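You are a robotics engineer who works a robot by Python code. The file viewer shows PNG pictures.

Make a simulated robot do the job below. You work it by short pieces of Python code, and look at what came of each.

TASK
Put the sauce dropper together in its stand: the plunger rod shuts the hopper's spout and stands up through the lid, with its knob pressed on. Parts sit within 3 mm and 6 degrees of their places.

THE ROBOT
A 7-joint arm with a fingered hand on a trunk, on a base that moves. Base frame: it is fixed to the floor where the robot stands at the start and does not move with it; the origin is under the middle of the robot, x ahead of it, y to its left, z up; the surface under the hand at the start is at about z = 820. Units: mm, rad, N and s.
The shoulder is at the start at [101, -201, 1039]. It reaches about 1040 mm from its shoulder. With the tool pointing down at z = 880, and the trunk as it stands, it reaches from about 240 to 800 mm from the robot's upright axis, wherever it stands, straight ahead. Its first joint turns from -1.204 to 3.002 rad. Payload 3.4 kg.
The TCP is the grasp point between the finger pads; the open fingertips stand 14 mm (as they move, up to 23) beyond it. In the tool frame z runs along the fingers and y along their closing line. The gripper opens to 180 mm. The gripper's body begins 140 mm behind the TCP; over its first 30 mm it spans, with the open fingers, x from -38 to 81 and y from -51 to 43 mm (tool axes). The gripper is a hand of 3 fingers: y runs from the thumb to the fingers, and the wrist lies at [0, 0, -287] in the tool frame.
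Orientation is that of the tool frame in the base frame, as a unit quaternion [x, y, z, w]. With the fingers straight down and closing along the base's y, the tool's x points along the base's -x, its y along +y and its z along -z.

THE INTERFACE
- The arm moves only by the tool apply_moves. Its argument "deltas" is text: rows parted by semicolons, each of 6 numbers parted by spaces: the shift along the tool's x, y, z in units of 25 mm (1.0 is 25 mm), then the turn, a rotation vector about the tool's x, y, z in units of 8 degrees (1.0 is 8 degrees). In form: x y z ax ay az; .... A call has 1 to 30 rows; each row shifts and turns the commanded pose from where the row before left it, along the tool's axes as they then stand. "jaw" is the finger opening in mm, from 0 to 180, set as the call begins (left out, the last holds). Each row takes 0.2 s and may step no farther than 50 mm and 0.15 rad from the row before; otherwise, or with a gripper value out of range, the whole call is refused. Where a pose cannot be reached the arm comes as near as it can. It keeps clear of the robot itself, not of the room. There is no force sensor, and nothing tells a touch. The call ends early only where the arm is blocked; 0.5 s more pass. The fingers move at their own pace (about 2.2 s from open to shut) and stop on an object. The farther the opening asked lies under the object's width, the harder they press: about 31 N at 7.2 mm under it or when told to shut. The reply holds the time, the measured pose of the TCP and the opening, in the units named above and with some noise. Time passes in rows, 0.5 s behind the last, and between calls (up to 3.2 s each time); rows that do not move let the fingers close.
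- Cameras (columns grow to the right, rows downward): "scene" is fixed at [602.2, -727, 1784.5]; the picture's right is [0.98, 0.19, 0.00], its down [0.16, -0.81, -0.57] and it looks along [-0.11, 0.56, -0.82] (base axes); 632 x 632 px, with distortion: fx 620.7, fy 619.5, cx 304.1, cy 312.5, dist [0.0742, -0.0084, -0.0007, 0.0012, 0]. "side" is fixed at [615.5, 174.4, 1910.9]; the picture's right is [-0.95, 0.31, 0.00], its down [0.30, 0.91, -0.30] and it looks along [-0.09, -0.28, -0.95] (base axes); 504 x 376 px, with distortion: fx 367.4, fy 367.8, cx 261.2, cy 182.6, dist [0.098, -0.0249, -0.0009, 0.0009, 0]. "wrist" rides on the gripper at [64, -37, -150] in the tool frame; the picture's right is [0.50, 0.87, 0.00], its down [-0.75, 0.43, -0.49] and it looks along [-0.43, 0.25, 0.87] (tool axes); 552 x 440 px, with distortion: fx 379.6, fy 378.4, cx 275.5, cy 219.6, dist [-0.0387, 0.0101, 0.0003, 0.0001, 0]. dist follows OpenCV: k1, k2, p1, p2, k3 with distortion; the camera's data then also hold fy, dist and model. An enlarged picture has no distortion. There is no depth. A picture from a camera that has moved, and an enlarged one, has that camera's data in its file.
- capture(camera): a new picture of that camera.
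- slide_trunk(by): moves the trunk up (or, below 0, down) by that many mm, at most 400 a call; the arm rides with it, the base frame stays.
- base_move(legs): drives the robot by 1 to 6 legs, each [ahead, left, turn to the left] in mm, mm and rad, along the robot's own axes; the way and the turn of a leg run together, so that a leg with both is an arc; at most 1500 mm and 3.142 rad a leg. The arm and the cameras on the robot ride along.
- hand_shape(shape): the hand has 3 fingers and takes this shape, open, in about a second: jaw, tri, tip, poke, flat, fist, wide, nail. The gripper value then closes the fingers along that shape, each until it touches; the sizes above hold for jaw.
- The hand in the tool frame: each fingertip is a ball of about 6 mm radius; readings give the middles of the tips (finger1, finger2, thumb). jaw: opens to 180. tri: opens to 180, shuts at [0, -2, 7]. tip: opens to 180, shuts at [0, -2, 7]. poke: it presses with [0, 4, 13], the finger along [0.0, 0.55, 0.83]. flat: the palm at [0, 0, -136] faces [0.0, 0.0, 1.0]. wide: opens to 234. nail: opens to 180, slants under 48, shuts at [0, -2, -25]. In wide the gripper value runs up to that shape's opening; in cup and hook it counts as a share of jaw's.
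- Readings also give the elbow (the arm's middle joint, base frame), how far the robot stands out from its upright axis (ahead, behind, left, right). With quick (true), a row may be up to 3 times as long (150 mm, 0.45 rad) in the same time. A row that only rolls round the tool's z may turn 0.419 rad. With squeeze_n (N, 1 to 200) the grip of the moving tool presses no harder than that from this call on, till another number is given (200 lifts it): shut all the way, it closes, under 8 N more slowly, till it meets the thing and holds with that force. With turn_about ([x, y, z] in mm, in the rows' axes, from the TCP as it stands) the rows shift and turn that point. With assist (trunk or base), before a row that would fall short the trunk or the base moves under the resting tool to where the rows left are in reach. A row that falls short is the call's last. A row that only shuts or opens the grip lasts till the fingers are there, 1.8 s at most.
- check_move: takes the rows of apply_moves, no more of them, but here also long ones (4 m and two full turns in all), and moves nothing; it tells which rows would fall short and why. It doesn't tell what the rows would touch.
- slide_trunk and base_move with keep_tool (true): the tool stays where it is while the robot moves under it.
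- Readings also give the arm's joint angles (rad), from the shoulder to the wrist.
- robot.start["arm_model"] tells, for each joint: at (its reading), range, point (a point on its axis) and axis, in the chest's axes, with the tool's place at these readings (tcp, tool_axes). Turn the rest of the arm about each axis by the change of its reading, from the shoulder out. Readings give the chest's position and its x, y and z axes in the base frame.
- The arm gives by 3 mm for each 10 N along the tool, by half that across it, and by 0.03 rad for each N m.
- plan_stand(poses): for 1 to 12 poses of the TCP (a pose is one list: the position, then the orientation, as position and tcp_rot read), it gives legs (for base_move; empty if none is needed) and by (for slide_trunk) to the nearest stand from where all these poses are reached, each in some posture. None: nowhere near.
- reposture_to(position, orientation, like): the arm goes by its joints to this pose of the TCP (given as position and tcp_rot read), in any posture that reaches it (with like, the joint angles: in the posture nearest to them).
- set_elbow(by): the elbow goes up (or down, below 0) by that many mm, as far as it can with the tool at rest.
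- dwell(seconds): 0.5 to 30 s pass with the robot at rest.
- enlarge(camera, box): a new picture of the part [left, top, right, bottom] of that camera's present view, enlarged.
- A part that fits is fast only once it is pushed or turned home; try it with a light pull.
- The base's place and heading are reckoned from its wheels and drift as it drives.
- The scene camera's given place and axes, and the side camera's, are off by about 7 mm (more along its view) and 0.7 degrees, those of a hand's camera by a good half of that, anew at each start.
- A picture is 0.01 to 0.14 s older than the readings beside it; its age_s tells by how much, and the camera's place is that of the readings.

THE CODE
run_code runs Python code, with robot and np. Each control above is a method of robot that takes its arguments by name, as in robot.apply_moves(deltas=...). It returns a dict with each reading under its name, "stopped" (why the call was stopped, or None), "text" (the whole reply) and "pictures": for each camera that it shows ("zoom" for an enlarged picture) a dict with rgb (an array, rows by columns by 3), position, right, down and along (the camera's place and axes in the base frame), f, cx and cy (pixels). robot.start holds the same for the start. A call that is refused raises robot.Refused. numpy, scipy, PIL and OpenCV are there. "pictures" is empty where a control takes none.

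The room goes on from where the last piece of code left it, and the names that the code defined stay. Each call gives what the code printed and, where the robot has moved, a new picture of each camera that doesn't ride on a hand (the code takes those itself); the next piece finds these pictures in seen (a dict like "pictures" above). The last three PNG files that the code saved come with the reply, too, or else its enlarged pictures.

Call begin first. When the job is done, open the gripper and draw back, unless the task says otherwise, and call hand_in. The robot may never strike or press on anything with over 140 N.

Request:
begin()

```text
The code runs in /workdir/runs/start0.
clock: 0.0
position: [316.0, -419.4, 1075.3]
tcp_rot: [0.0, 1.0, 0.001, -0.001]
opening: 180.0
shape: jaw
fingertips: [[82.8, 47.6, 6.8], [-83.0, 48.0, 7.0], [-0.5, -96.4, 7.1]]
joint angles: [0.852, 2.529, -0.365, 1.925, -0.709, 1.646, 1.496]
elbow: [-40.1, -433.2, 1314.3]
trunk travel left (down, up): [-150.0, 392.0]
robot x, y, heading: [1.8, -2.1, -0.001]
stands out: [408.0, 256.0, 237.0, 537.0]
chest position: [83.3, -5.9, 1044.0]
chest axes: [[0.9616, 0.0014, -0.2745], [0.0, 1.0, 0.0051], [0.2745, -0.0049, 0.9616]]
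at 0 s; pictures: scene, side
```

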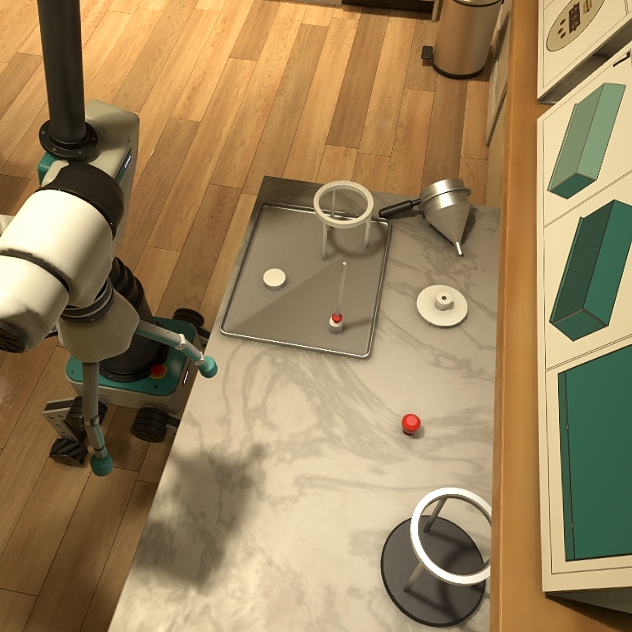

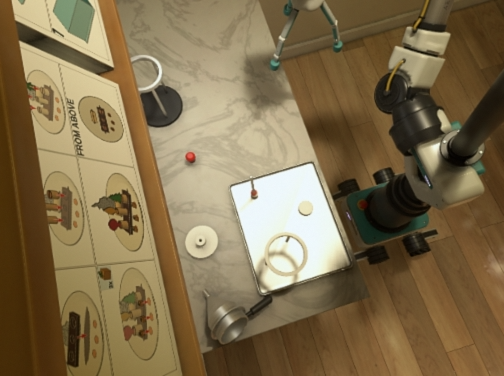

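```python
from PIL import Image
import cv2, json
def save(p,name):
    Image.fromarray(np.asarray(p['rgb']).astype(np.uint8)).save(name)
print({k:v for k,v in robot.start.items() if k not in('pictures','text')})
for k,p in robot.start['pictures'].items():
    print(k,{a:b for a,b in p.items() if a!='rgb'})
r=robot.enlarge(camera='scene',box=[290,160,490,360]); save(r['pictures']['zoom'],'z1.png')
print({a:b for a,b in r['pictures']['zoom'].items() if a!='rgb'})
r=robot.enlarge(camera='side',box=[170,160,350,360]); save(r['pictures']['zoom'],'z2.png')
r=robot.enlarge(camera='scene',box=[330,400,560,632]); save(r['pictures']['zoom'],'z3.png')
```

```text
{'stopped': None, 'clock': 0.0, 'position': [316.0, -419.4, 1075.3], 'tcp_rot': [0.0, 1.0, 0.001, -0.001], 'opening': 180.0, 'shape': 'jaw', 'fingertips': [[82.8, 47.6, 6.8], [-83.0, 48.0, 7.0], [-0.5, -96.4, 7.1]], 'joint angles': [0.852, 2.529, -0.365, 1.925, -0.709, 1.646, 1.496], 'elbow': [-40.1, -433.2, 1314.3], 'trunk travel left (down, up)': [-150.0, 392.0], 'robot x, y, heading': [1.8, -2.1, -0.001], 'stands out': [408.0, 256.0, 237.0, 537.0], 'chest position': [83.3, -5.9, 1044.0], 'chest axes': [[0.9616, 0.0014, -0.2745], [0.0, 1.0, 0.0051], [0.2745, -0.0049, 0.9616]], 'arm_model': {'at': [0.85259, 2.52846, -0.36547, 1.92597, -0.70843, 1.64654, 1.4961], 'range': [[-1.15192, 2.96706], [-0.40143, 2.56563], [-2.56563, 2.56563], [0.03491, 2.51327], [-2.86234, 2.86234], [-2.00713, 2.00713], [-3.00197, 3.00197]], 'point': [[17.4, -120.7, 0.7], [17.3, -195.6, 1.1], [-54.0, -261.6, 63.4], [-195.8, -425.0, 227.1], [-99.6, -453.8, 289.2], [131.1, -405.4, 374.0], [146.3, -406.0, 321.1]], 'axis': [[-0.0014, -1.0, 0.0049], [-0.6564, -0.0028, -0.7544], [-0.6178, -0.5719, 0.5397], [-0.1697, 0.7672, 0.6186], [0.9347, -0.0736, 0.3477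], [0.0743, 0.9972, 0.0114], [0.2758, -0.0096, -0.9612]], 'slides': [False, False, False, False, False, False, False], 'tcp': [210.3, -408.2, 97.9], 'tool_axes': [[-0.9612, 0.0, -0.2758], [0.0026, 1.0, -0.0092], [0.2758, -0.0096, -0.9612]]}}
scene {'position': array([ 602.2, -727. , 1784.5]), 'right': array([0.9813, 0.1926, 0.    ]), 'down': array([ 0.1589, -0.8093, -0.5656]), 'along': array([-0.1089,  0.555 , -0.8247]), 'f': 620.7, 'cx': 304.1, 'cy': 312.5, 'fy': 619.5, 'dist': array([ 0.0742, -0.0084, -0.0007,  0.0012,  0.    ]), 'model': 'radial', 'age_s': 0.044}
wrist {'position': array([ 252.2, -455.6, 1225.8]), 'right': array([-0.5005,  0.8657,  0.001 ]), 'down': array([0.7543, 0.4355, 0.4914]), 'along': array([ 0.4249,  0.2467, -0.871 ]), 'f': 379.6, 'cx': 275.5, 'cy': 219.6, 'fy': 378.4, 'dist': array([-0.0387,  0.0101,  0.0003,  0.0001,  0.    ]), 'model': 'radial', 'age_s': 0.019}
side {'position': array([ 615.5,  174.4, 1910.9]), 'right': array([-0.9506,  0.3105,  0.    ]), 'down': array([ 0.2964,  0.9074, -0.2978]), 'along': array([-0.0925, -0.2831, -0.9546]), 'f': 367.4, 'cx': 261.2, 'cy': 182.6, 'fy': 367.8, 'dist': array([ 0.098 , -0.0249, -0.0009,  0.0009,  0.    ]), 'model': 'radial', 'age_s': 0.029}
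{'position': array([ 602.2, -727. , 1784.5]), 'right': array([0.9813, 0.1926, 0.    ]), 'down': array([ 0.1589, -0.8093, -0.5656]), 'along': array([-0.1089,  0.555 , -0.8247]), 'f': 1964.9, 'cx': 46.2, 'cy': 481.2, 'age_s': 0.044}
at 0 s; pictures: z1.png, z2.png, z3.png
```

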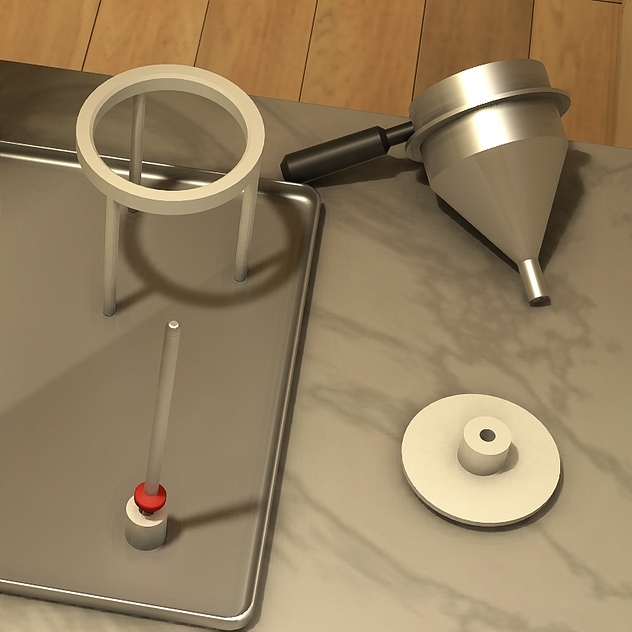

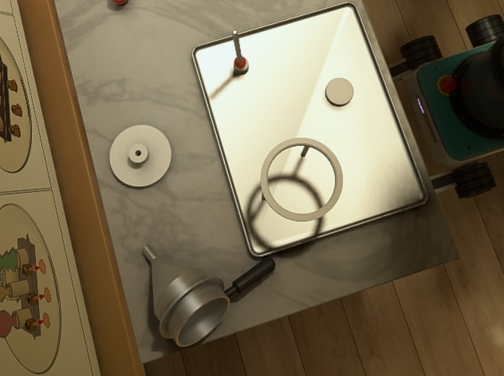

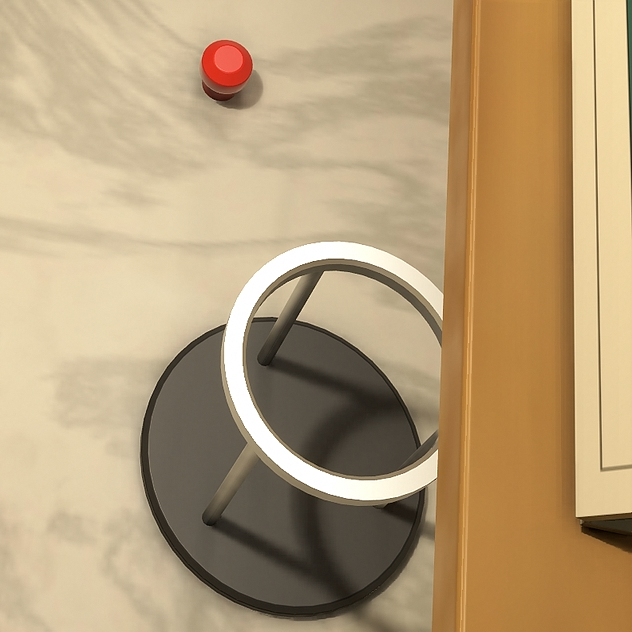

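```python
r=robot.enlarge(camera='scene',box=[370,160,480,270]); save(r['pictures']['zoom'],'z1.png')
r=robot.enlarge(camera='scene',box=[250,240,360,350]); save(r['pictures']['zoom'],'z2.png')
r=robot.enlarge(camera='side',box=[0,0,200,376]); save(r['pictures']['zoom'],'z3.png')
```

```text
at 0 s; pictures: z1.png, z2.png, z3.png
```

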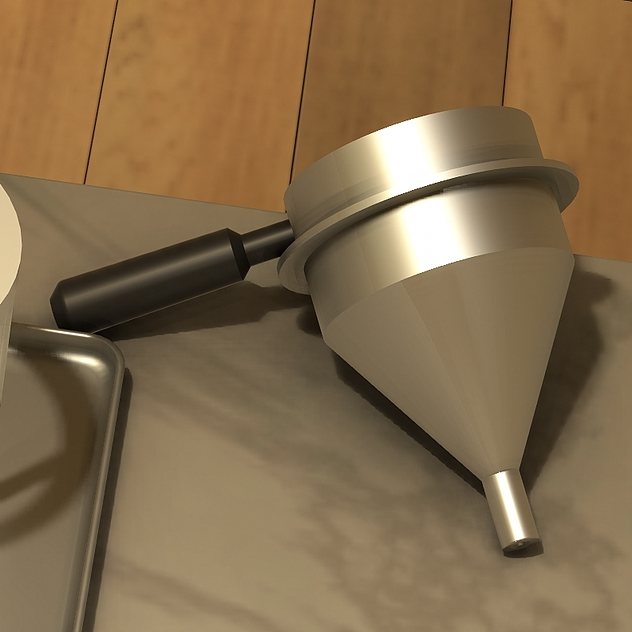

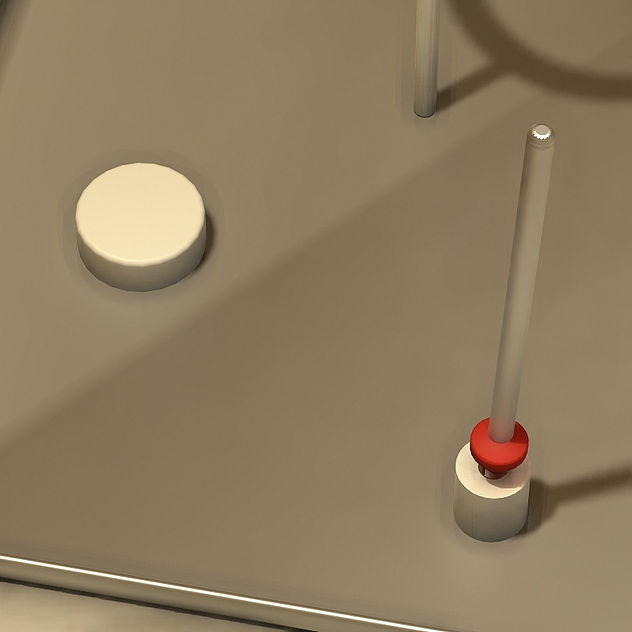

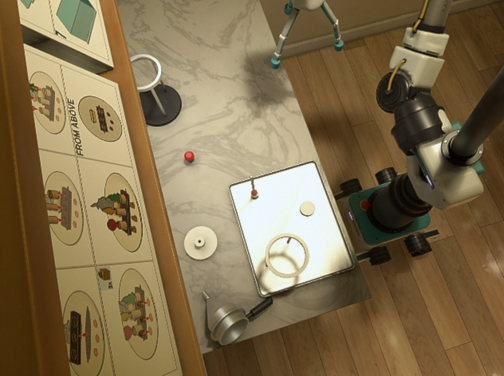

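```python
r=robot.enlarge(camera='side',box=[190,275,290,355]); save(r['pictures']['zoom'],'z1.png')
r=robot.enlarge(camera='side',box=[220,165,330,285]); save(r['pictures']['zoom'],'z2.png')
r=robot.capture(camera='wrist'); save(r['pictures']['wrist'],'z3.png')
```

```text
at 0 s; pictures: z1.png, z2.png, z3.png
```

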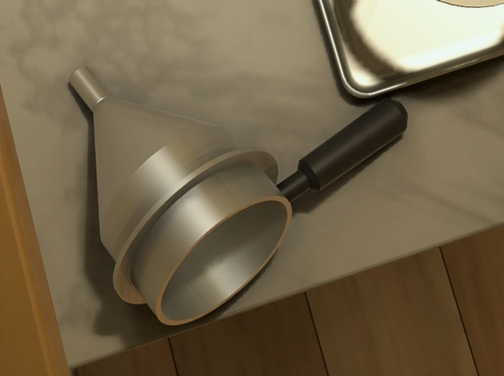

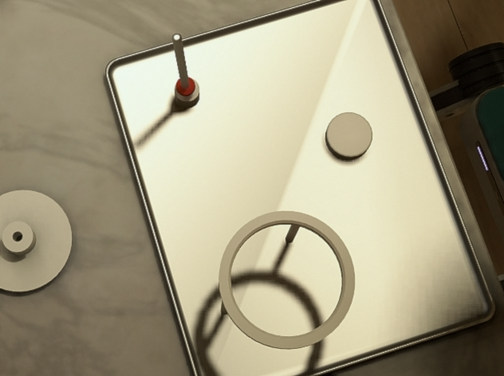

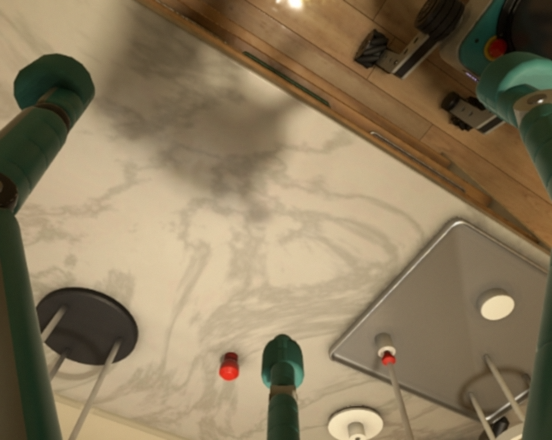

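```python
from scipy.spatial.transform import Rotation as Rot
def ray(p,u,v):
    fx=p['f']; fy=p.get('fy',p['f'])
    if 'dist' in p and p['dist'] is not None:
        K=np.array([[fx,0,p['cx']],[0,fy,p['cy']],[0,0,1.]])
        x,y=cv2.undistortPoints(np.array([[[u,v]]],float),K,np.array(p['dist'],float))[0,0]
    else:
        x=(u-p['cx'])/fx; y=(v-p['cy'])/fy
    d=np.array(p['right'])*x+np.array(p['down'])*y+np.array(p['along'])
    return np.array(p['position'],float),d/np.linalg.norm(d)
def proj(p,X):
    X=np.atleast_2d(X)-np.array(p['position'])
    c=np.stack([X@p['right'],X@p['down'],X@p['along']],1)
    x=c[:,0]/c[:,2];y=c[:,1]/c[:,2]
    if 'dist' in p and p['dist'] is not None:
        k1,k2,p1,p2,k3=p['dist']; r2=x*x+y*y; s=1+k1*r2+k2*r2**2+k3*r2**3
        x,y=x*s+2*p1*x*y+p2*(r2+2*x*x), y*s+p1*(r2+2*y*y)+2*p2*x*y
    return np.stack([p['f']*x+p['cx'],p.get('fy',p['f'])*y+p['cy']],1)
def onz(p,u,v,z):
    o,d=ray(p,u,v); return o+d*(z-o[2])/d[2]
def tri(*obs):
    A=np.zeros((3,3));b=np.zeros(3);rs=[ray(*o) for o in obs]
    for o,d in rs:
        M=np.eye(3)-np.outer(d,d);A+=M;b+=M@o
    X=np.linalg.solve(A,b)
    return X,[float(np.linalg.norm(np.cross(X-o,d))) for o,d in rs]
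np.set_printoptions(precision=1,suppress=True)
S=robot.start['pictures']['scene'];D=robot.start['pictures']['side']
Zs1=robot.enlarge(camera='scene',box=[370,160,480,270])['pictures']['zoom']
Zs2=robot.enlarge(camera='scene',box=[250,240,360,350])['pictures']['zoom']
Zs0=robot.enlarge(camera='scene',box=[290,160,490,360])['pictures']['zoom']
Zs3=robot.enlarge(camera='scene',box=[330,400,560,632])['pictures']['zoom']
Zd1=robot.enlarge(camera='side',box=[190,275,290,355])['pictures']['zoom']
Zd2=robot.enlarge(camera='side',box=[220,165,330,285])['pictures']['zoom']
Zd0=robot.enlarge(camera='side',box=[170,160,350,360])['pictures']['zoom']
print('rod top',tri((Zs2,541,131),(Zd2,177,37)))
print('disc top',tri((Zs2,141,213),(Zd2,349,134)))
print('ring centre',tri((Zs0,171,132),(Zd2,287,280)))
print('lid hole',tri((Zs0,487,435),(Zd2,18,236)))
print('spout tip',tri((Zs1,521,546),(Zd1,77,73)))
print('handle end',tri((Zs1,58,307),(Zd1,399,114)))
print('knob top',tri((S,411,421),(D,190,156)))
print('dark stand base',tri((S,432,569),(D,159,105)))
for u,v in [(264,177),(500,209),(115,630),(490,600),(222,332),(368,357),(392,222),(257,204)]:
    print(u,v,onz(S,u,v,820))
print('ring outer',onz(Zs0,77,135,950),onz(Zs0,265,135,950))
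```

```text
rod top (array([ 547.3, -111. , 1025. ]), [1.8271536989155464, 1.827153698915733])
disc top (array([409.1, -26.7, 846.7]), [1.8521369304665791, 1.8521369304663005])
ring centre (array([518.7,  92.3, 949.9]), [2.660779784582625, 2.660779784582455])
lid hole (array([727.3, -27.1, 864.7]), [3.1807867950319375, 3.1807867950317186])
spout tip (array([756.7, 104.4, 837.2]), [4.249114094736416, 4.249114094736627])
handle end (array([587. , 183.5, 837.9]), [4.237817630866164, 4.237817630866103])
knob top (array([ 691.1, -282.6,  866.4]), [2.4087876582448287, 2.4087876582444876])
dark stand base (array([ 742. , -492. ,  844.3]), [1.7422376467556926, 1.7422376467554694])
264 177 [318.  261.4 820. ]
500 209 [828.1 260.9 820. ]
115 630 [ 322.  -647.1  820. ]
490 600 [ 825.8 -510.   820. ]
222 332 [ 334.8 -149.9  820. ]
368 357 [ 606. -151.  820.]
392 222 [610.5 182.4 820. ]
257 204 [321.9 178.8 820. ]
ring outer [462.3  79.4 950. ] [570.4 100.6 950. ]
at 0 s; pictures: 015_zoom.png, 016_zoom.png, 017_zoom.png
```

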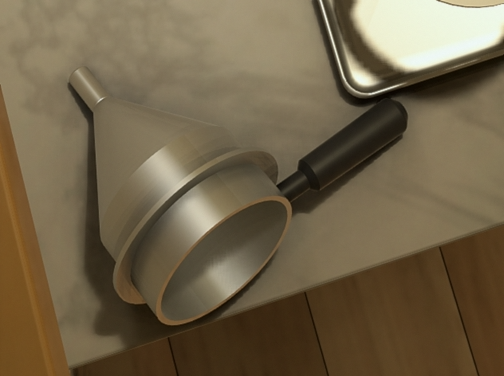

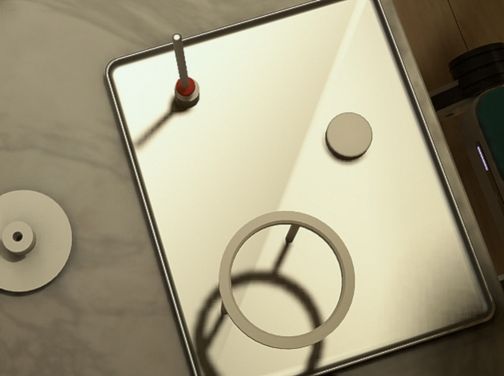

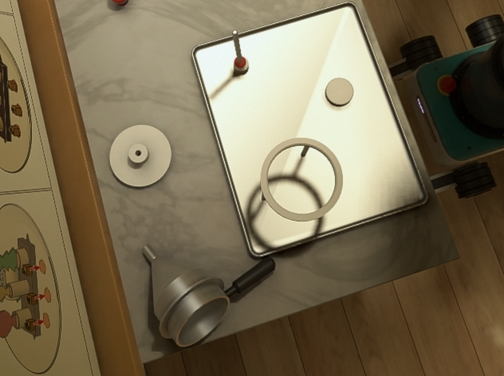

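```python
last=dict(robot.start)
def upd(r):
    global last
    if 'position' in r: last=r
    return r
def pose(): return np.array(last['position'],float),Rot.from_quat(last['tcp_rot'])
def rows_for(p0,R0,way,step=40.,astep=0.12):
    rows=[]
    for p1,R1 in way:
        p1=np.array(p1,float)
        rv=(R0.inv()*R1).as_rotvec()
        n=max(1,int(np.ceil(max(np.linalg.norm(p1-p0)/step,np.linalg.norm(rv)/astep))))
        R=R0
        for i in range(n):
            d=R.inv().apply((p1-p0)/n)
            rows.append(np.r_[d/25.,np.degrees(rv/n)/8.])
            R=R*Rot.from_rotvec(rv/n)
        p0,R0=p1,R1
    return rows
def txt(rows): return '; '.join(' '.join('%.5f'%x for x in r) for r in rows)
def show():
    p,R=pose();M=R.as_matrix()
    print('t',last.get('clock'),'pos',p,'z',np.round(M[:,2],3).tolist(),'y',np.round(M[:,1],3).tolist(),'open',last['opening'],'q',last['joint angles'],'elbow',last['elbow'],'stopped',last['stopped'])
def go(p=None,R=None,jaw=None,step=40.,astep=0.12,way=None,quiet=False,**kw):
    p0,R0=pose()
    if way is None: way=[(p0 if p is None else p,R0 if R is None else R)]
    rows=rows_for(p0,R0,way,step,astep)
    for i in range(0,len(rows),30):
        a=dict(deltas=txt(rows[i:i+30]),**kw)
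        if jaw is not None: a['jaw']=jaw
        r=upd(robot.apply_moves(**a))
        if r['stopped']: print('STOPPED',r['text']); break
    if not quiet: show()
    return r
def chk(way):
    p0,R0=pose()
    rows=rows_for(p0,R0,way,200,0.5)
    r=robot.check_move(deltas=txt(rows)); print(r['text']); return r
def Rdown(yaw=0.): return Rot.from_euler('z',yaw,degrees=True)*Rot.from_quat([0,1,0,0])
PICS={}
def wrist(name):
    r=robot.capture(camera='wrist'); p=r['pictures']['wrist']; PICS[name]=p; p['tcp']=pose(); save(p,name+'.png'); return p
def zoom(cam,box,name):
    r=robot.enlarge(camera=cam,box=[int(b) for b in box]); p=r['pictures']['zoom']; PICS[name]=p; p['tcp']=pose(); save(p,name+'.png'); return p
R1=Rot.from_euler('y',-50,degrees=True)*Rdown(0)
chk([([430,-380,1130],R1)])
```

```text
every row is in reach
fingertips at the last pose, as now bent (base frame): [[380.0, -331.0, 1062.0], [487.0, -330.0, 1190.0], [434.0, -475.0, 1126.0]]
at 0 s; pictures: scene, side
```

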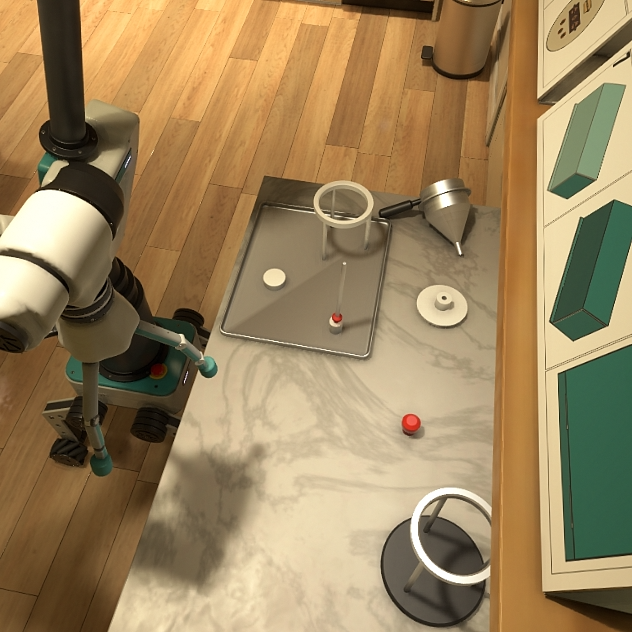

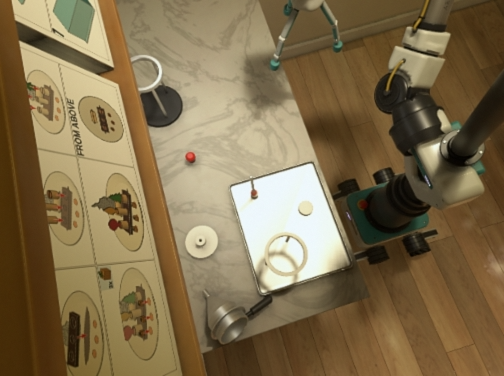

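```python
go([430,-380,1130],R1)
wrist('w1')
```

```text
t 2.9 pos [ 427.4 -378.7 1130.9] z [0.765, -0.003, -0.644] y [0.004, 1.0, -0.0] open 180.0 q [1.367, 2.248, -0.367, 2.197, -1.054, 1.141, 1.878] elbow [-92.2, -507.3, 1170.0] stopped None
at 3 s; pictures: scene, side, w1.png
```

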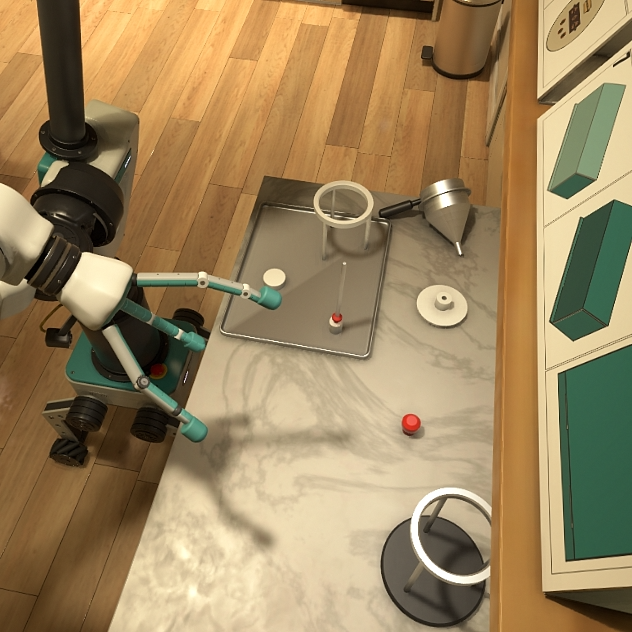

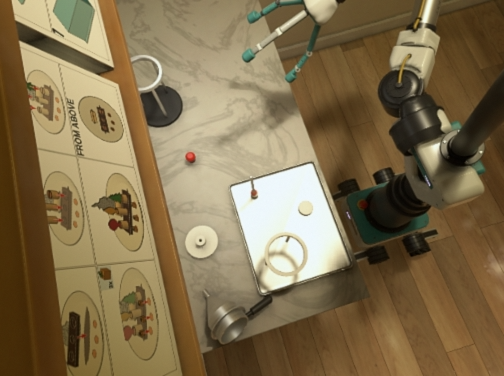

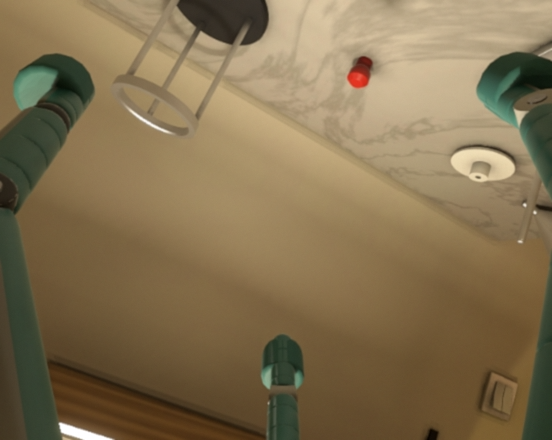

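```python
w=PICS['w1']
print(onz(w,330,143,830),onz(w,150,33,830),onz(w,480,235,830))
R2=Rot.from_euler('y',-75,degrees=True)*Rdown(0)
go([480,-380,1180],R2)
wrist('w2')
```

```text
[ 917.3 -207.6  830. ] [ 895.8 -581.6  830. ] [935.5 216.4 830. ]
t 4.2 pos [ 479.5 -378.3 1180.8] z [0.966, 0.005, -0.259] y [-0.006, 1.0, -0.002] open 180.0 q [1.562, 2.208, -0.545, 2.316, -1.363, 0.757, 2.04] elbow [-98.4, -520.0, 1124.7] stopped None
at 4 s; pictures: scene, side, w2.png
```

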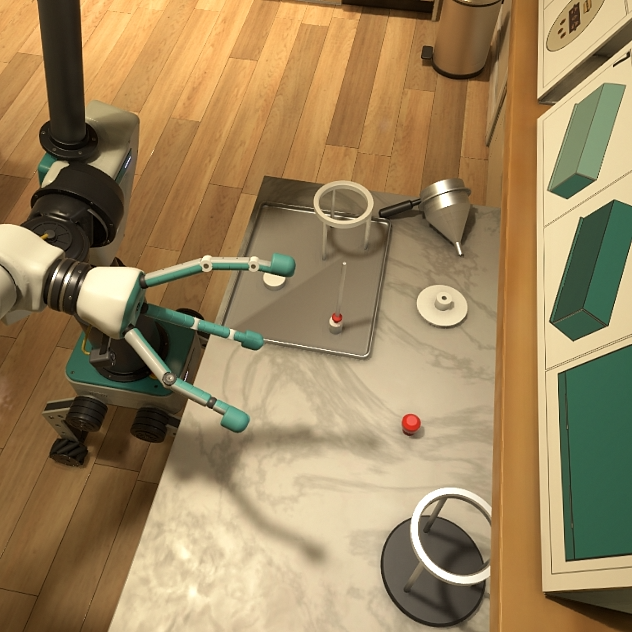

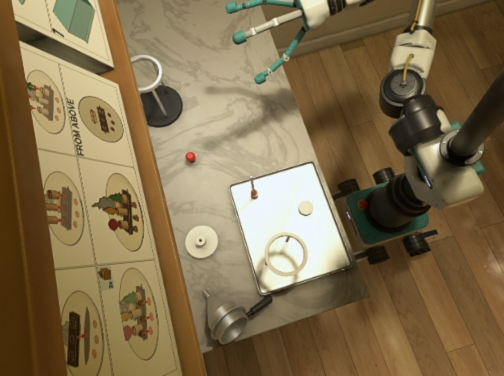

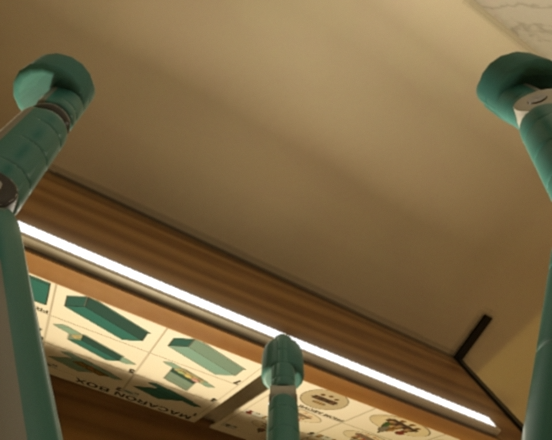

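```python
w=PICS['w2']
o,d1=ray(S,500,209);_,d2=ray(S,490,600);n=np.cross(d1,d2)
for uv in [(30,250),(255,338),(440,415)]:
    a,d=ray(w,*uv); t=(o-a)@n/(d@n); print(a+t*d)
w=PICS['w1']
X,e=tri((w,155,107),(S,456,535),(D,143,73)); print('dark ring',X,e)
for uv in [(222,355),(243,355),(335,241),(335,259),(360,497),(360,479)]: print(onz(Zs3,*uv,X[2]))
print('lid',tri((w,479,177),(Zs0,487,435),(Zd2,18,236)))
print('rod',tri((w,520,242),(Zs2,541,131),(Zd2,177,37)))
print('knob',tri((w,358,83),(Zs3,228,59),(D,190,156)))
```

```text
[ 698.  -522.6 1372.6]
[ 699.7 -267.3 1368.7]
[ 699.5   24.6 1373.2]
dark ring [ 740.8 -492.5 1006.9] [5.261886303385149, 3.964846659494329, 5.968168605486156]
[ 687.5 -492.5 1006.9]
[ 696.6 -490.7 1006.9]
[ 733.4 -431.1 1006.9]
[ 733.9 -439.5 1006.9]
[ 750.7 -540.2 1006.9]
[ 750.3 -533.  1006.9]
lid (array([725.5, -23.5, 857.7]), [6.634970403483711, 1.3323335549839999, 7.511752223580257])
rod (array([ 545.6, -109.2, 1021.5]), [3.8314294882446958, 0.9117108072331976, 4.344693359371737])
knob (array([ 690.4, -280.2,  859.4]), [5.4476447952320814, 1.671295738380374, 6.194777671531073])
at 4 s; pictures: none, as the robot has not moved
```

```python
R1=Rot.from_euler('y',-30,degrees=True)*Rdown(0)
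go([560,-500,1110],R1)
w=wrist('w3')
c=proj(w,[741,-492,920])[0];print(c)
zoom('wrist',[c[0]-130,c[1]-110,c[0]+130,c[1]+110],'w3z')
for i in range(4):
    r=robot.dwell(seconds=0.5); print(r['position'],r['tcp_rot'],r['joint angles'])
```

```text
t 6.2 pos [ 561.  -503.5 1111.5] z [0.502, 0.002, -0.865] y [-0.001, 1.0, 0.002] open 180.0 q [0.552, 2.133, 0.002, 1.543, -1.007, 1.332, 1.546] elbow [76.1, -527.2, 1245.2] stopped None
[256.5 141.9]
[561.4, -503.1, 1111.2] [0.001, 0.965, 0.001, 0.261] [0.552, 2.133, 0.002, 1.545, -1.007, 1.33, 1.548]
[561.2, -503.1, 1111.4] [0.001, 0.965, 0.001, 0.261] [0.552, 2.133, 0.002, 1.545, -1.007, 1.33, 1.548]
[561.2, -503.1, 1111.4] [0.001, 0.965, 0.001, 0.261] [0.552, 2.133, 0.002, 1.545, -1.007, 1.33, 1.548]
[561.2, -503.1, 1111.4] [0.001, 0.965, 0.001, 0.261] [0.552, 2.133, 0.002, 1.545, -1.007, 1.33, 1.548]
at 8 s; pictures: scene, side, w3.png, w3z.png
```

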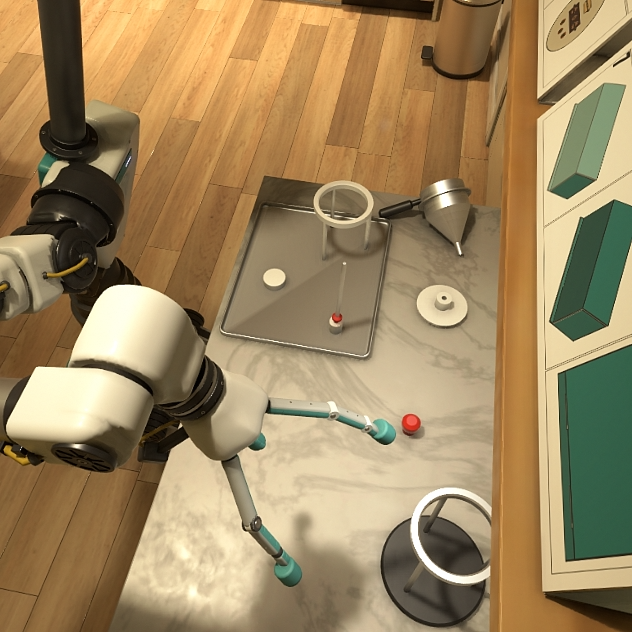

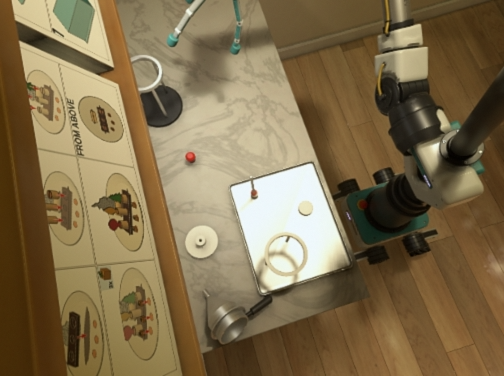

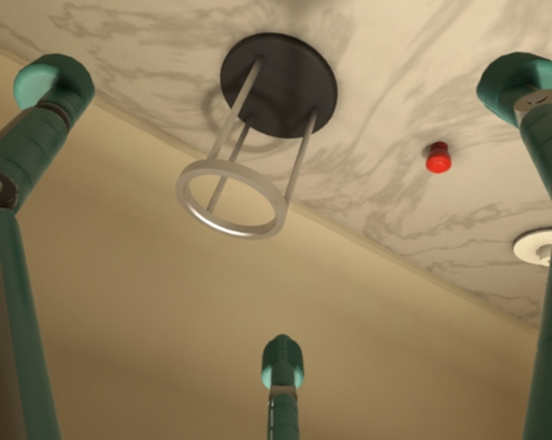

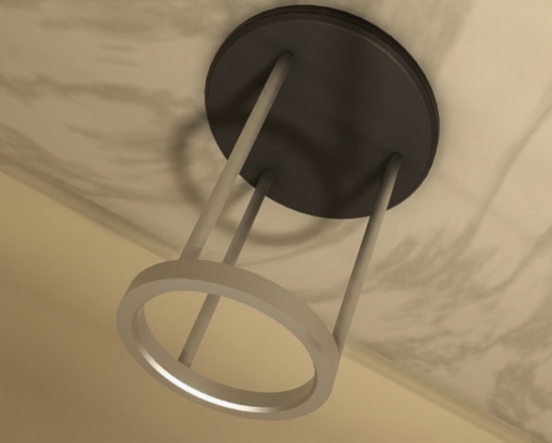

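```python
Z='0 0 0 0 0 0'
def grip(j,n=1,**kw):
    r=upd(robot.apply_moves(deltas='; '.join([Z]*n),jaw=j,**kw)); print(j,'->',r['opening'],r['fingertips'],r['stopped']); return r
for j in [120,80,50,25,10,0]:
    grip(j)
    if j in(25,): wrist('h%d'%j)
wrist('h0')
zoom('scene',[200,350,450,600],'hs')
```

```text
120 -> 119.4 [[58.0, 33.2, 7.1], [-58.0, 33.1, 6.7], [0.2, -66.1, 7.1]] None
80 -> 79.4 [[39.7, 22.8, 7.1], [-40.4, 23.0, 6.9], [0.2, -46.0, 7.0]] None
50 -> 49.3 [[25.9, 15.0, 6.5], [-25.6, 14.3, 6.4], [0.3, -30.8, 7.1]] None
25 -> 22.5 [[15.1, 7.7, 7.1], [-15.0, 8.5, 7.7], [0.6, -18.7, 6.6]] None
10 -> 10.3 [[7.1, 4.2, 6.2], [-7.1, 4.0, 5.8], [-0.6, -9.5, 5.8]] None
0 -> 0.1 [[4.1, 1.9, 8.5], [-4.0, 2.2, 8.2], [-0.4, -3.7, 5.9]] None
at 16 s; pictures: scene, side, h25.png, h0.png, hs.png
```

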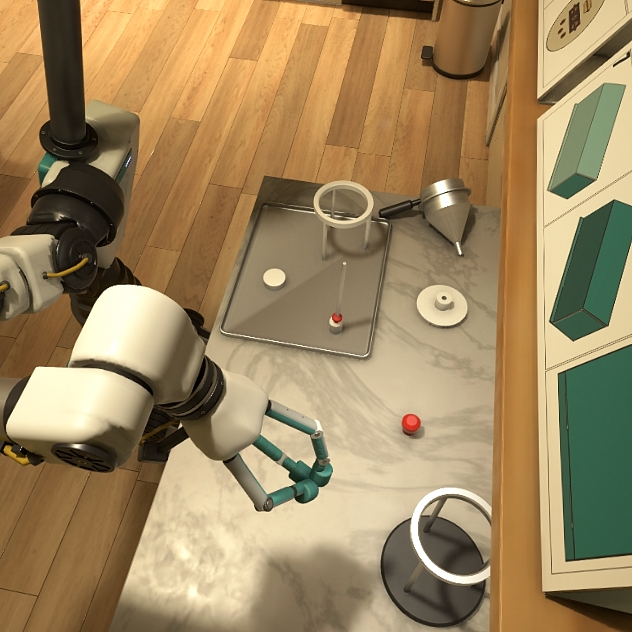

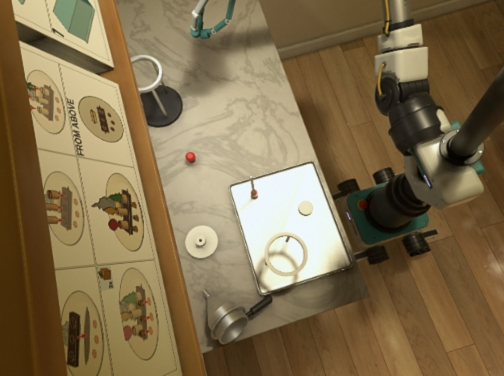

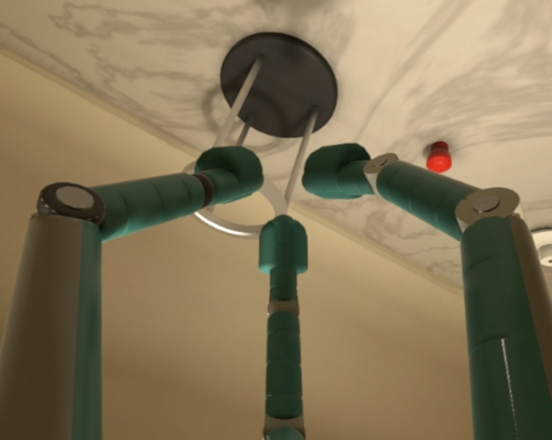

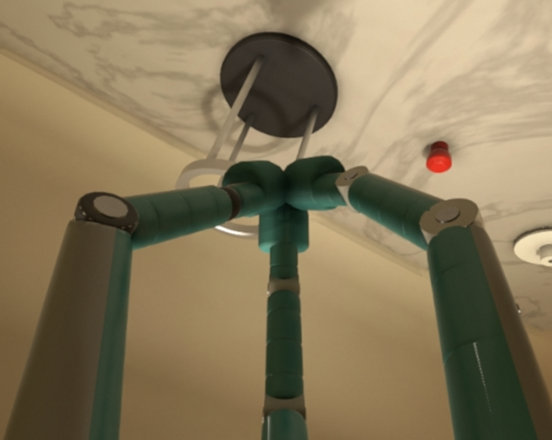

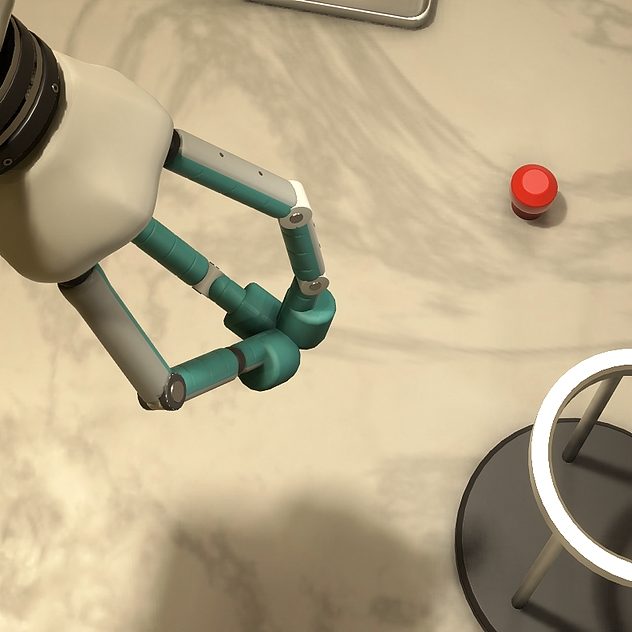

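```python
for sh in ['tri','tip','nail','jaw']:
    r=upd(robot.hand_shape(shape=sh)); print(sh,r['opening'],r['fingertips'])
    grip(60);grip(30,2)
    if sh=='jaw':
        zoom('scene',[240,410,350,520],'hs1')
        zoom('wrist',[170,110,390,290],'hs2')
    if sh=='nail': zoom('scene',[240,410,350,520],'hs0')
```

```text
tri 177.0 [[76.1, 44.0, 8.8], [-83.2, 47.7, 7.7], [0.0, -94.2, 7.9]]
60 -> 58.7 [[31.0, 17.8, 7.1], [-31.1, 18.2, 6.3], [-0.1, -35.7, 7.5]] None
30 -> 30.4 [[17.7, 10.3, 6.8], [-19.2, 10.8, 5.8], [-0.4, -20.9, 7.2]] None
tip 180.4 [[83.8, 47.2, 7.9], [-83.7, 48.5, 8.2], [0.2, -96.5, 8.3]]
60 -> 58.8 [[30.7, 17.7, 8.5], [-31.1, 18.1, 6.4], [0.0, -36.4, 7.1]] None
30 -> 29.0 [[17.2, 10.5, 6.9], [-18.1, 10.3, 7.1], [0.0, -21.3, 6.7]] None
nail 179.5 [[82.4, 47.5, 8.2], [-83.5, 47.9, 7.2], [-0.3, -96.0, 7.8]]
60 -> 60.3 [[20.1, 11.9, -10.1], [-20.1, 11.7, -9.1], [-0.1, -28.1, -10.6]] None
30 -> 29.9 [[18.4, 10.9, -25.2], [-17.7, 10.7, -25.4], [-0.4, -21.9, -25.2]] None
jaw 178.2 [[80.7, 46.5, 8.2], [-81.1, 46.7, 8.5], [-0.3, -96.2, 7.8]]
60 -> 59.8 [[30.8, 17.9, 7.2], [-31.3, 17.9, 7.3], [0.6, -36.1, 7.5]] None
30 -> 30.9 [[18.2, 10.4, 6.6], [-19.6, 9.9, 7.2], [-0.2, -20.6, 7.8]] None
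at 34 s; pictures: scene, side, hs0.png, hs1.png, hs2.png
```

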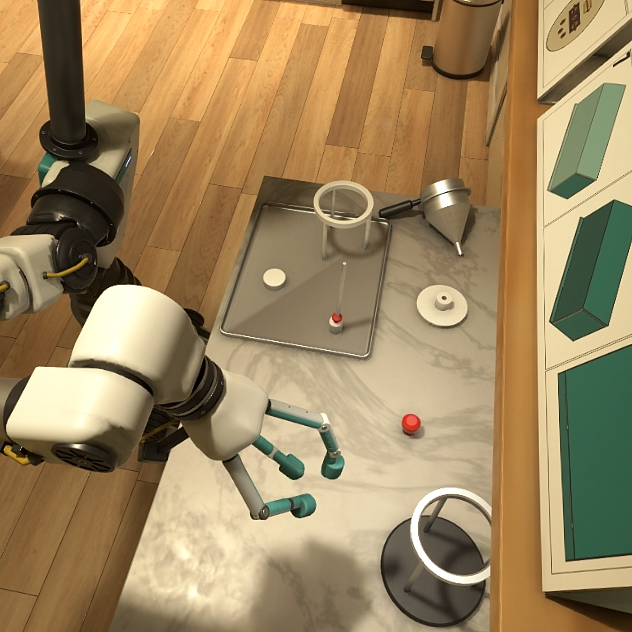

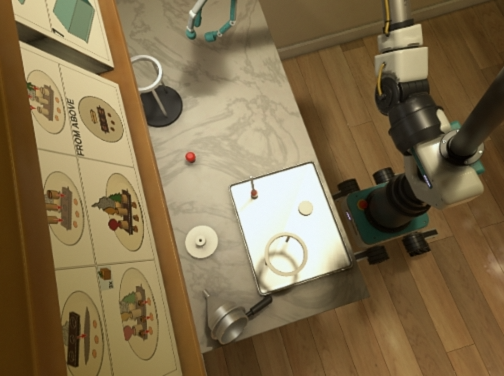

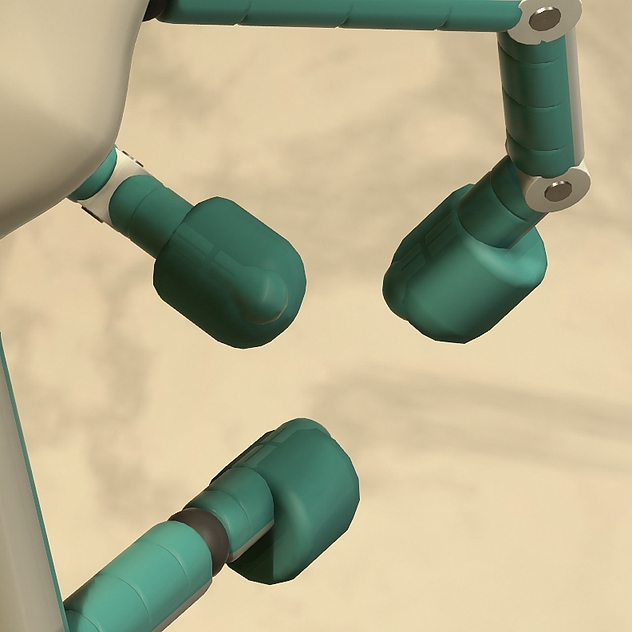

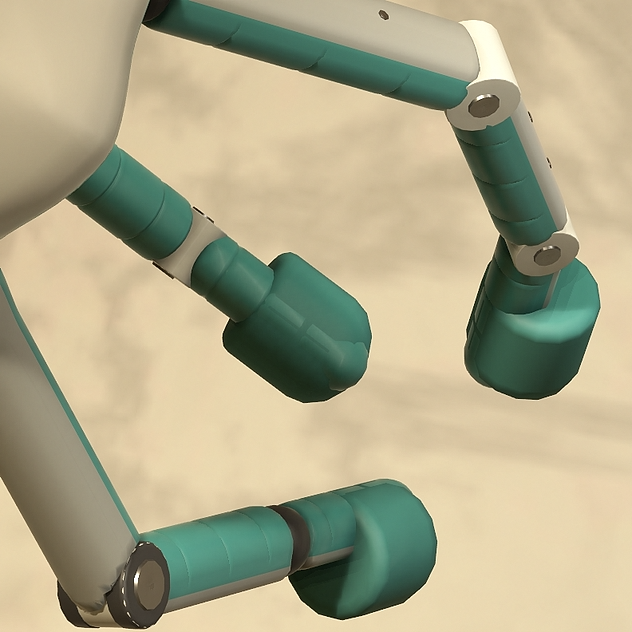

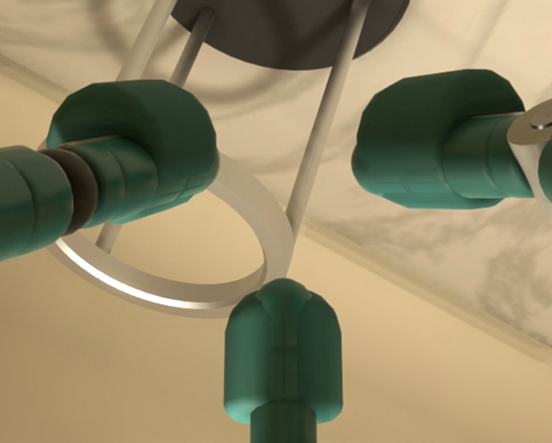

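```python
import time
w=PICS['w2']
for uv in [(50,172),(250,266),(455,358)]:
    a,d=ray(w,*uv); print(a+d*(915-a[0])/d[0])
def hires(name,n=3,cam='wrist'):
    # mosaic of enlarged tiles, resampled on one pinhole
    W,H={'wrist':(552,440),'scene':(632,632),'side':(504,376)}[cam]
    base=robot.capture(camera=cam)['pictures'][cam]
    out=np.zeros((H*n,W*n,3),np.uint8); f=base['f']*n; cx=(base['cx']+.5)*n-.5; cy=(base['cy']+.5)*n-.5
    wsum=np.zeros((H*n,W*n),np.float32);acc=np.zeros((H*n,W*n,3),np.float32)
    for i in range(n):
        for j in range(n):
            b=[max(0,W*j//n-8),max(0,H*i//n-6),min(W,W*(j+1)//n+8),min(H,H*(i+1)//n+6)]
            z=robot.enlarge(camera=cam,box=b)['pictures']['zoom']
            s=f/z['f']; M=np.array([[s,0,cx-s*z['cx']],[0,s,cy-s*z['cy']]])
            im=np.asarray(z['rgb']).astype(np.float32); m=np.ones(im.shape[:2],np.float32)
            acc+=cv2.warpAffine(im,M,(W*n,H*n)); wsum+=cv2.warpAffine(m,M,(W*n,H*n))
    out=(acc/np.maximum(wsum,1e-3)[...,None]).clip(0,255).astype(np.uint8)
    p=dict(rgb=out,position=z['position'],right=z['right'],down=z['down'],along=z['along'],f=f,cx=cx,cy=cy,tcp=pose(),cam=cam)
    PICS[name]=p; save(p,name+'.png'); return p
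grip(180)
t=time.time(); hires('s0',2); print(time.time()-t)
go([600,-300,1020],Rot.from_euler('y',-10,degrees=True)*Rdown(0))
t=time.time(); hires('s1',2); print(time.time()-t)
```

```text
[ 915.  -599.2 1364. ]
[ 915.  -258.  1366.1]
[ 915.   214.4 1363.3]
180 -> 179.2 [[83.2, 48.2, 6.8], [-82.9, 48.0, 6.7], [-0.1, -95.8, 7.6]] None
8.34409213066101
t 37.8 pos [ 599.5 -299.3 1017.5] z [0.173, -0.0, -0.985] y [0.002, 1.0, 0.0] open 179.2 q [-0.059, 2.393, 0.436, 1.609, -0.874, 1.351, 1.925] elbow [226.1, -454.7, 1304.1] stopped None
6.944125175476074
at 38 s; pictures: scene, side, s0.png, s1.png
```

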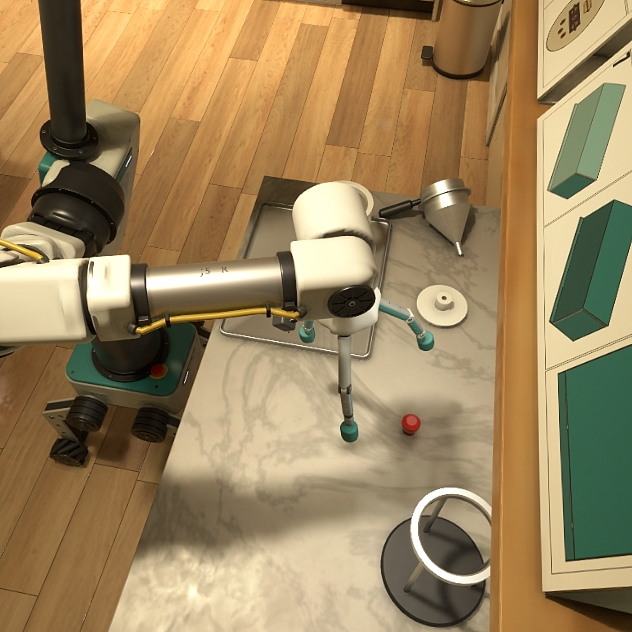

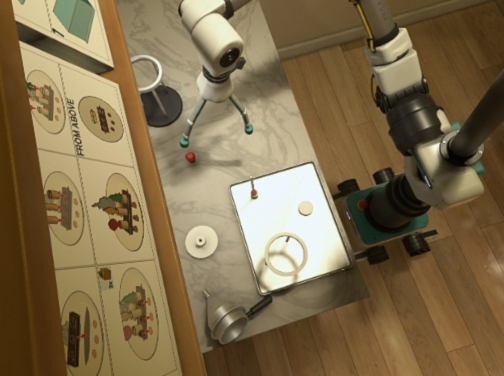

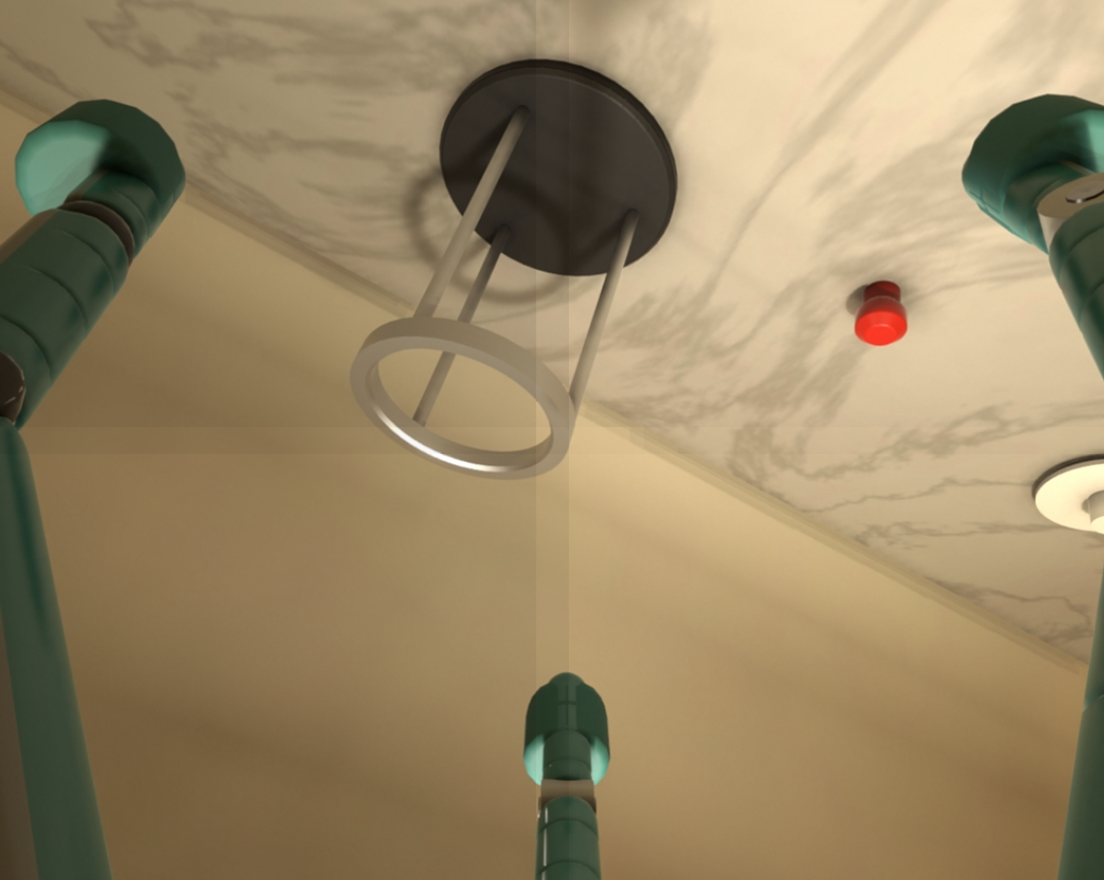

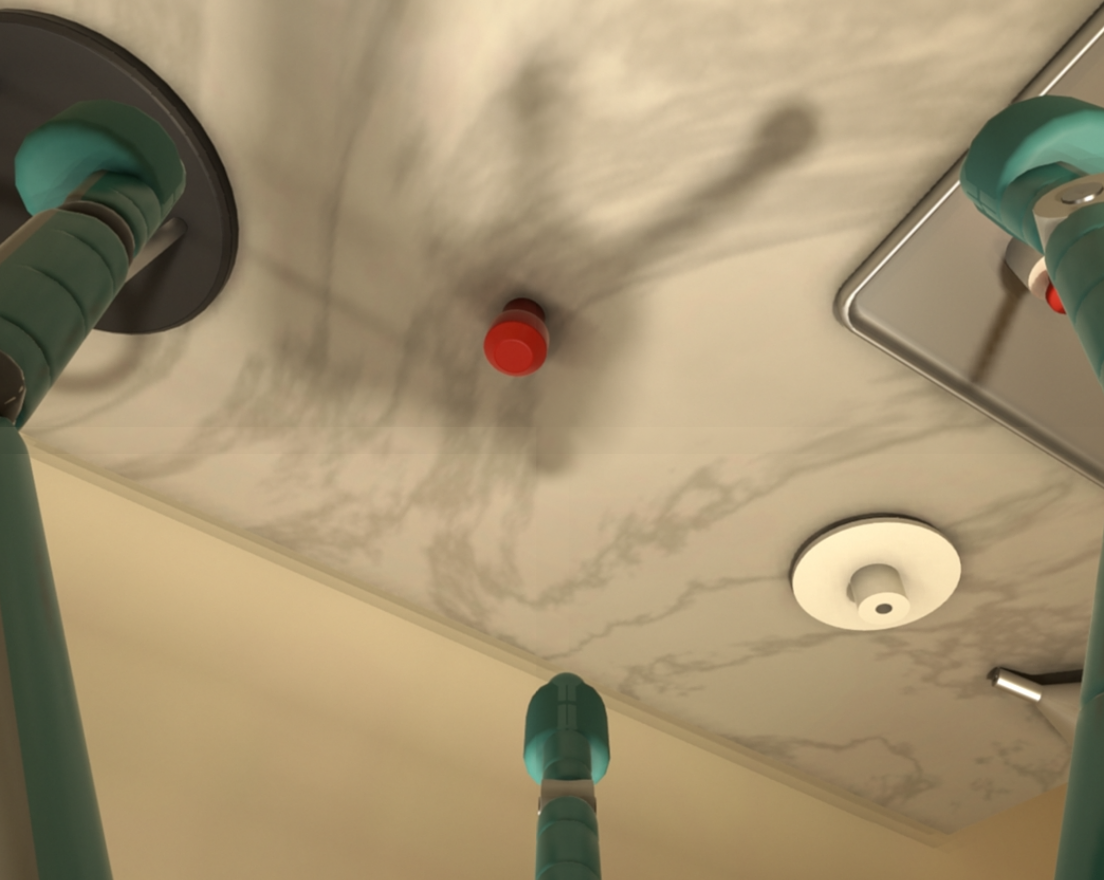

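```python
def Rt(tilt=0,yaw=0,az=0):
    # tool down with given yaw, then tilted so that it points toward azimuth az by tilt degrees
    ax=np.array([np.sin(np.radians(az)),-np.cos(np.radians(az)),0])
    return Rot.from_rotvec(ax*np.radians(tilt))*Rdown(yaw)
def chk(way):
    p0,R0=pose()
    rows=rows_for(p0,R0,way,200,0.5)
    r=robot.check_move(deltas=txt(rows)); print(r['text']); return r
way=[([600,-300,1090],Rt(10)),([600,-80,1090],Rt(10)),([610,120,1070],Rt(10))]
r=chk(way)
go(way=way[:2]); hires('s2',2)
go(way=way[2:]); hires('s3',2)
```

```text
would fall short: row 3, 4, 5 (row 3: joint 2 at its end (1 is at the shoulder); short by 27.0 mm and 0.0 rad; another posture of the arm reaches the last pose; with assist the robot looks for a place from which the rows are in reach)
fingertips at the last pose, as now bent (base frame): [[529.0, 168.0, 1046.0], [692.0, 169.0, 1076.0], [611.0, 25.0, 1062.0]]
t 40.4 pos [ 598.4 -104.4 1088.8] z [0.175, 0.0, -0.985] y [0.0, 1.0, 0.0] open 179.2 q [-0.677, 2.564, 1.566, 1.415, -1.237, 1.854, 2.454] elbow [378.5, -385.0, 1236.3] stopped None
t 41.2 pos [ 598.4 -103.9 1088.8] z [0.175, 0.0, -0.985] y [0.0, 1.0, 0.0] open 179.2 q [-0.667, 2.562, 1.536, 1.419, -1.225, 1.834, 2.449] elbow [373.6, -385.0, 1239.2] stopped None
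at 41 s; pictures: scene, side, s2.png, s3.png
```

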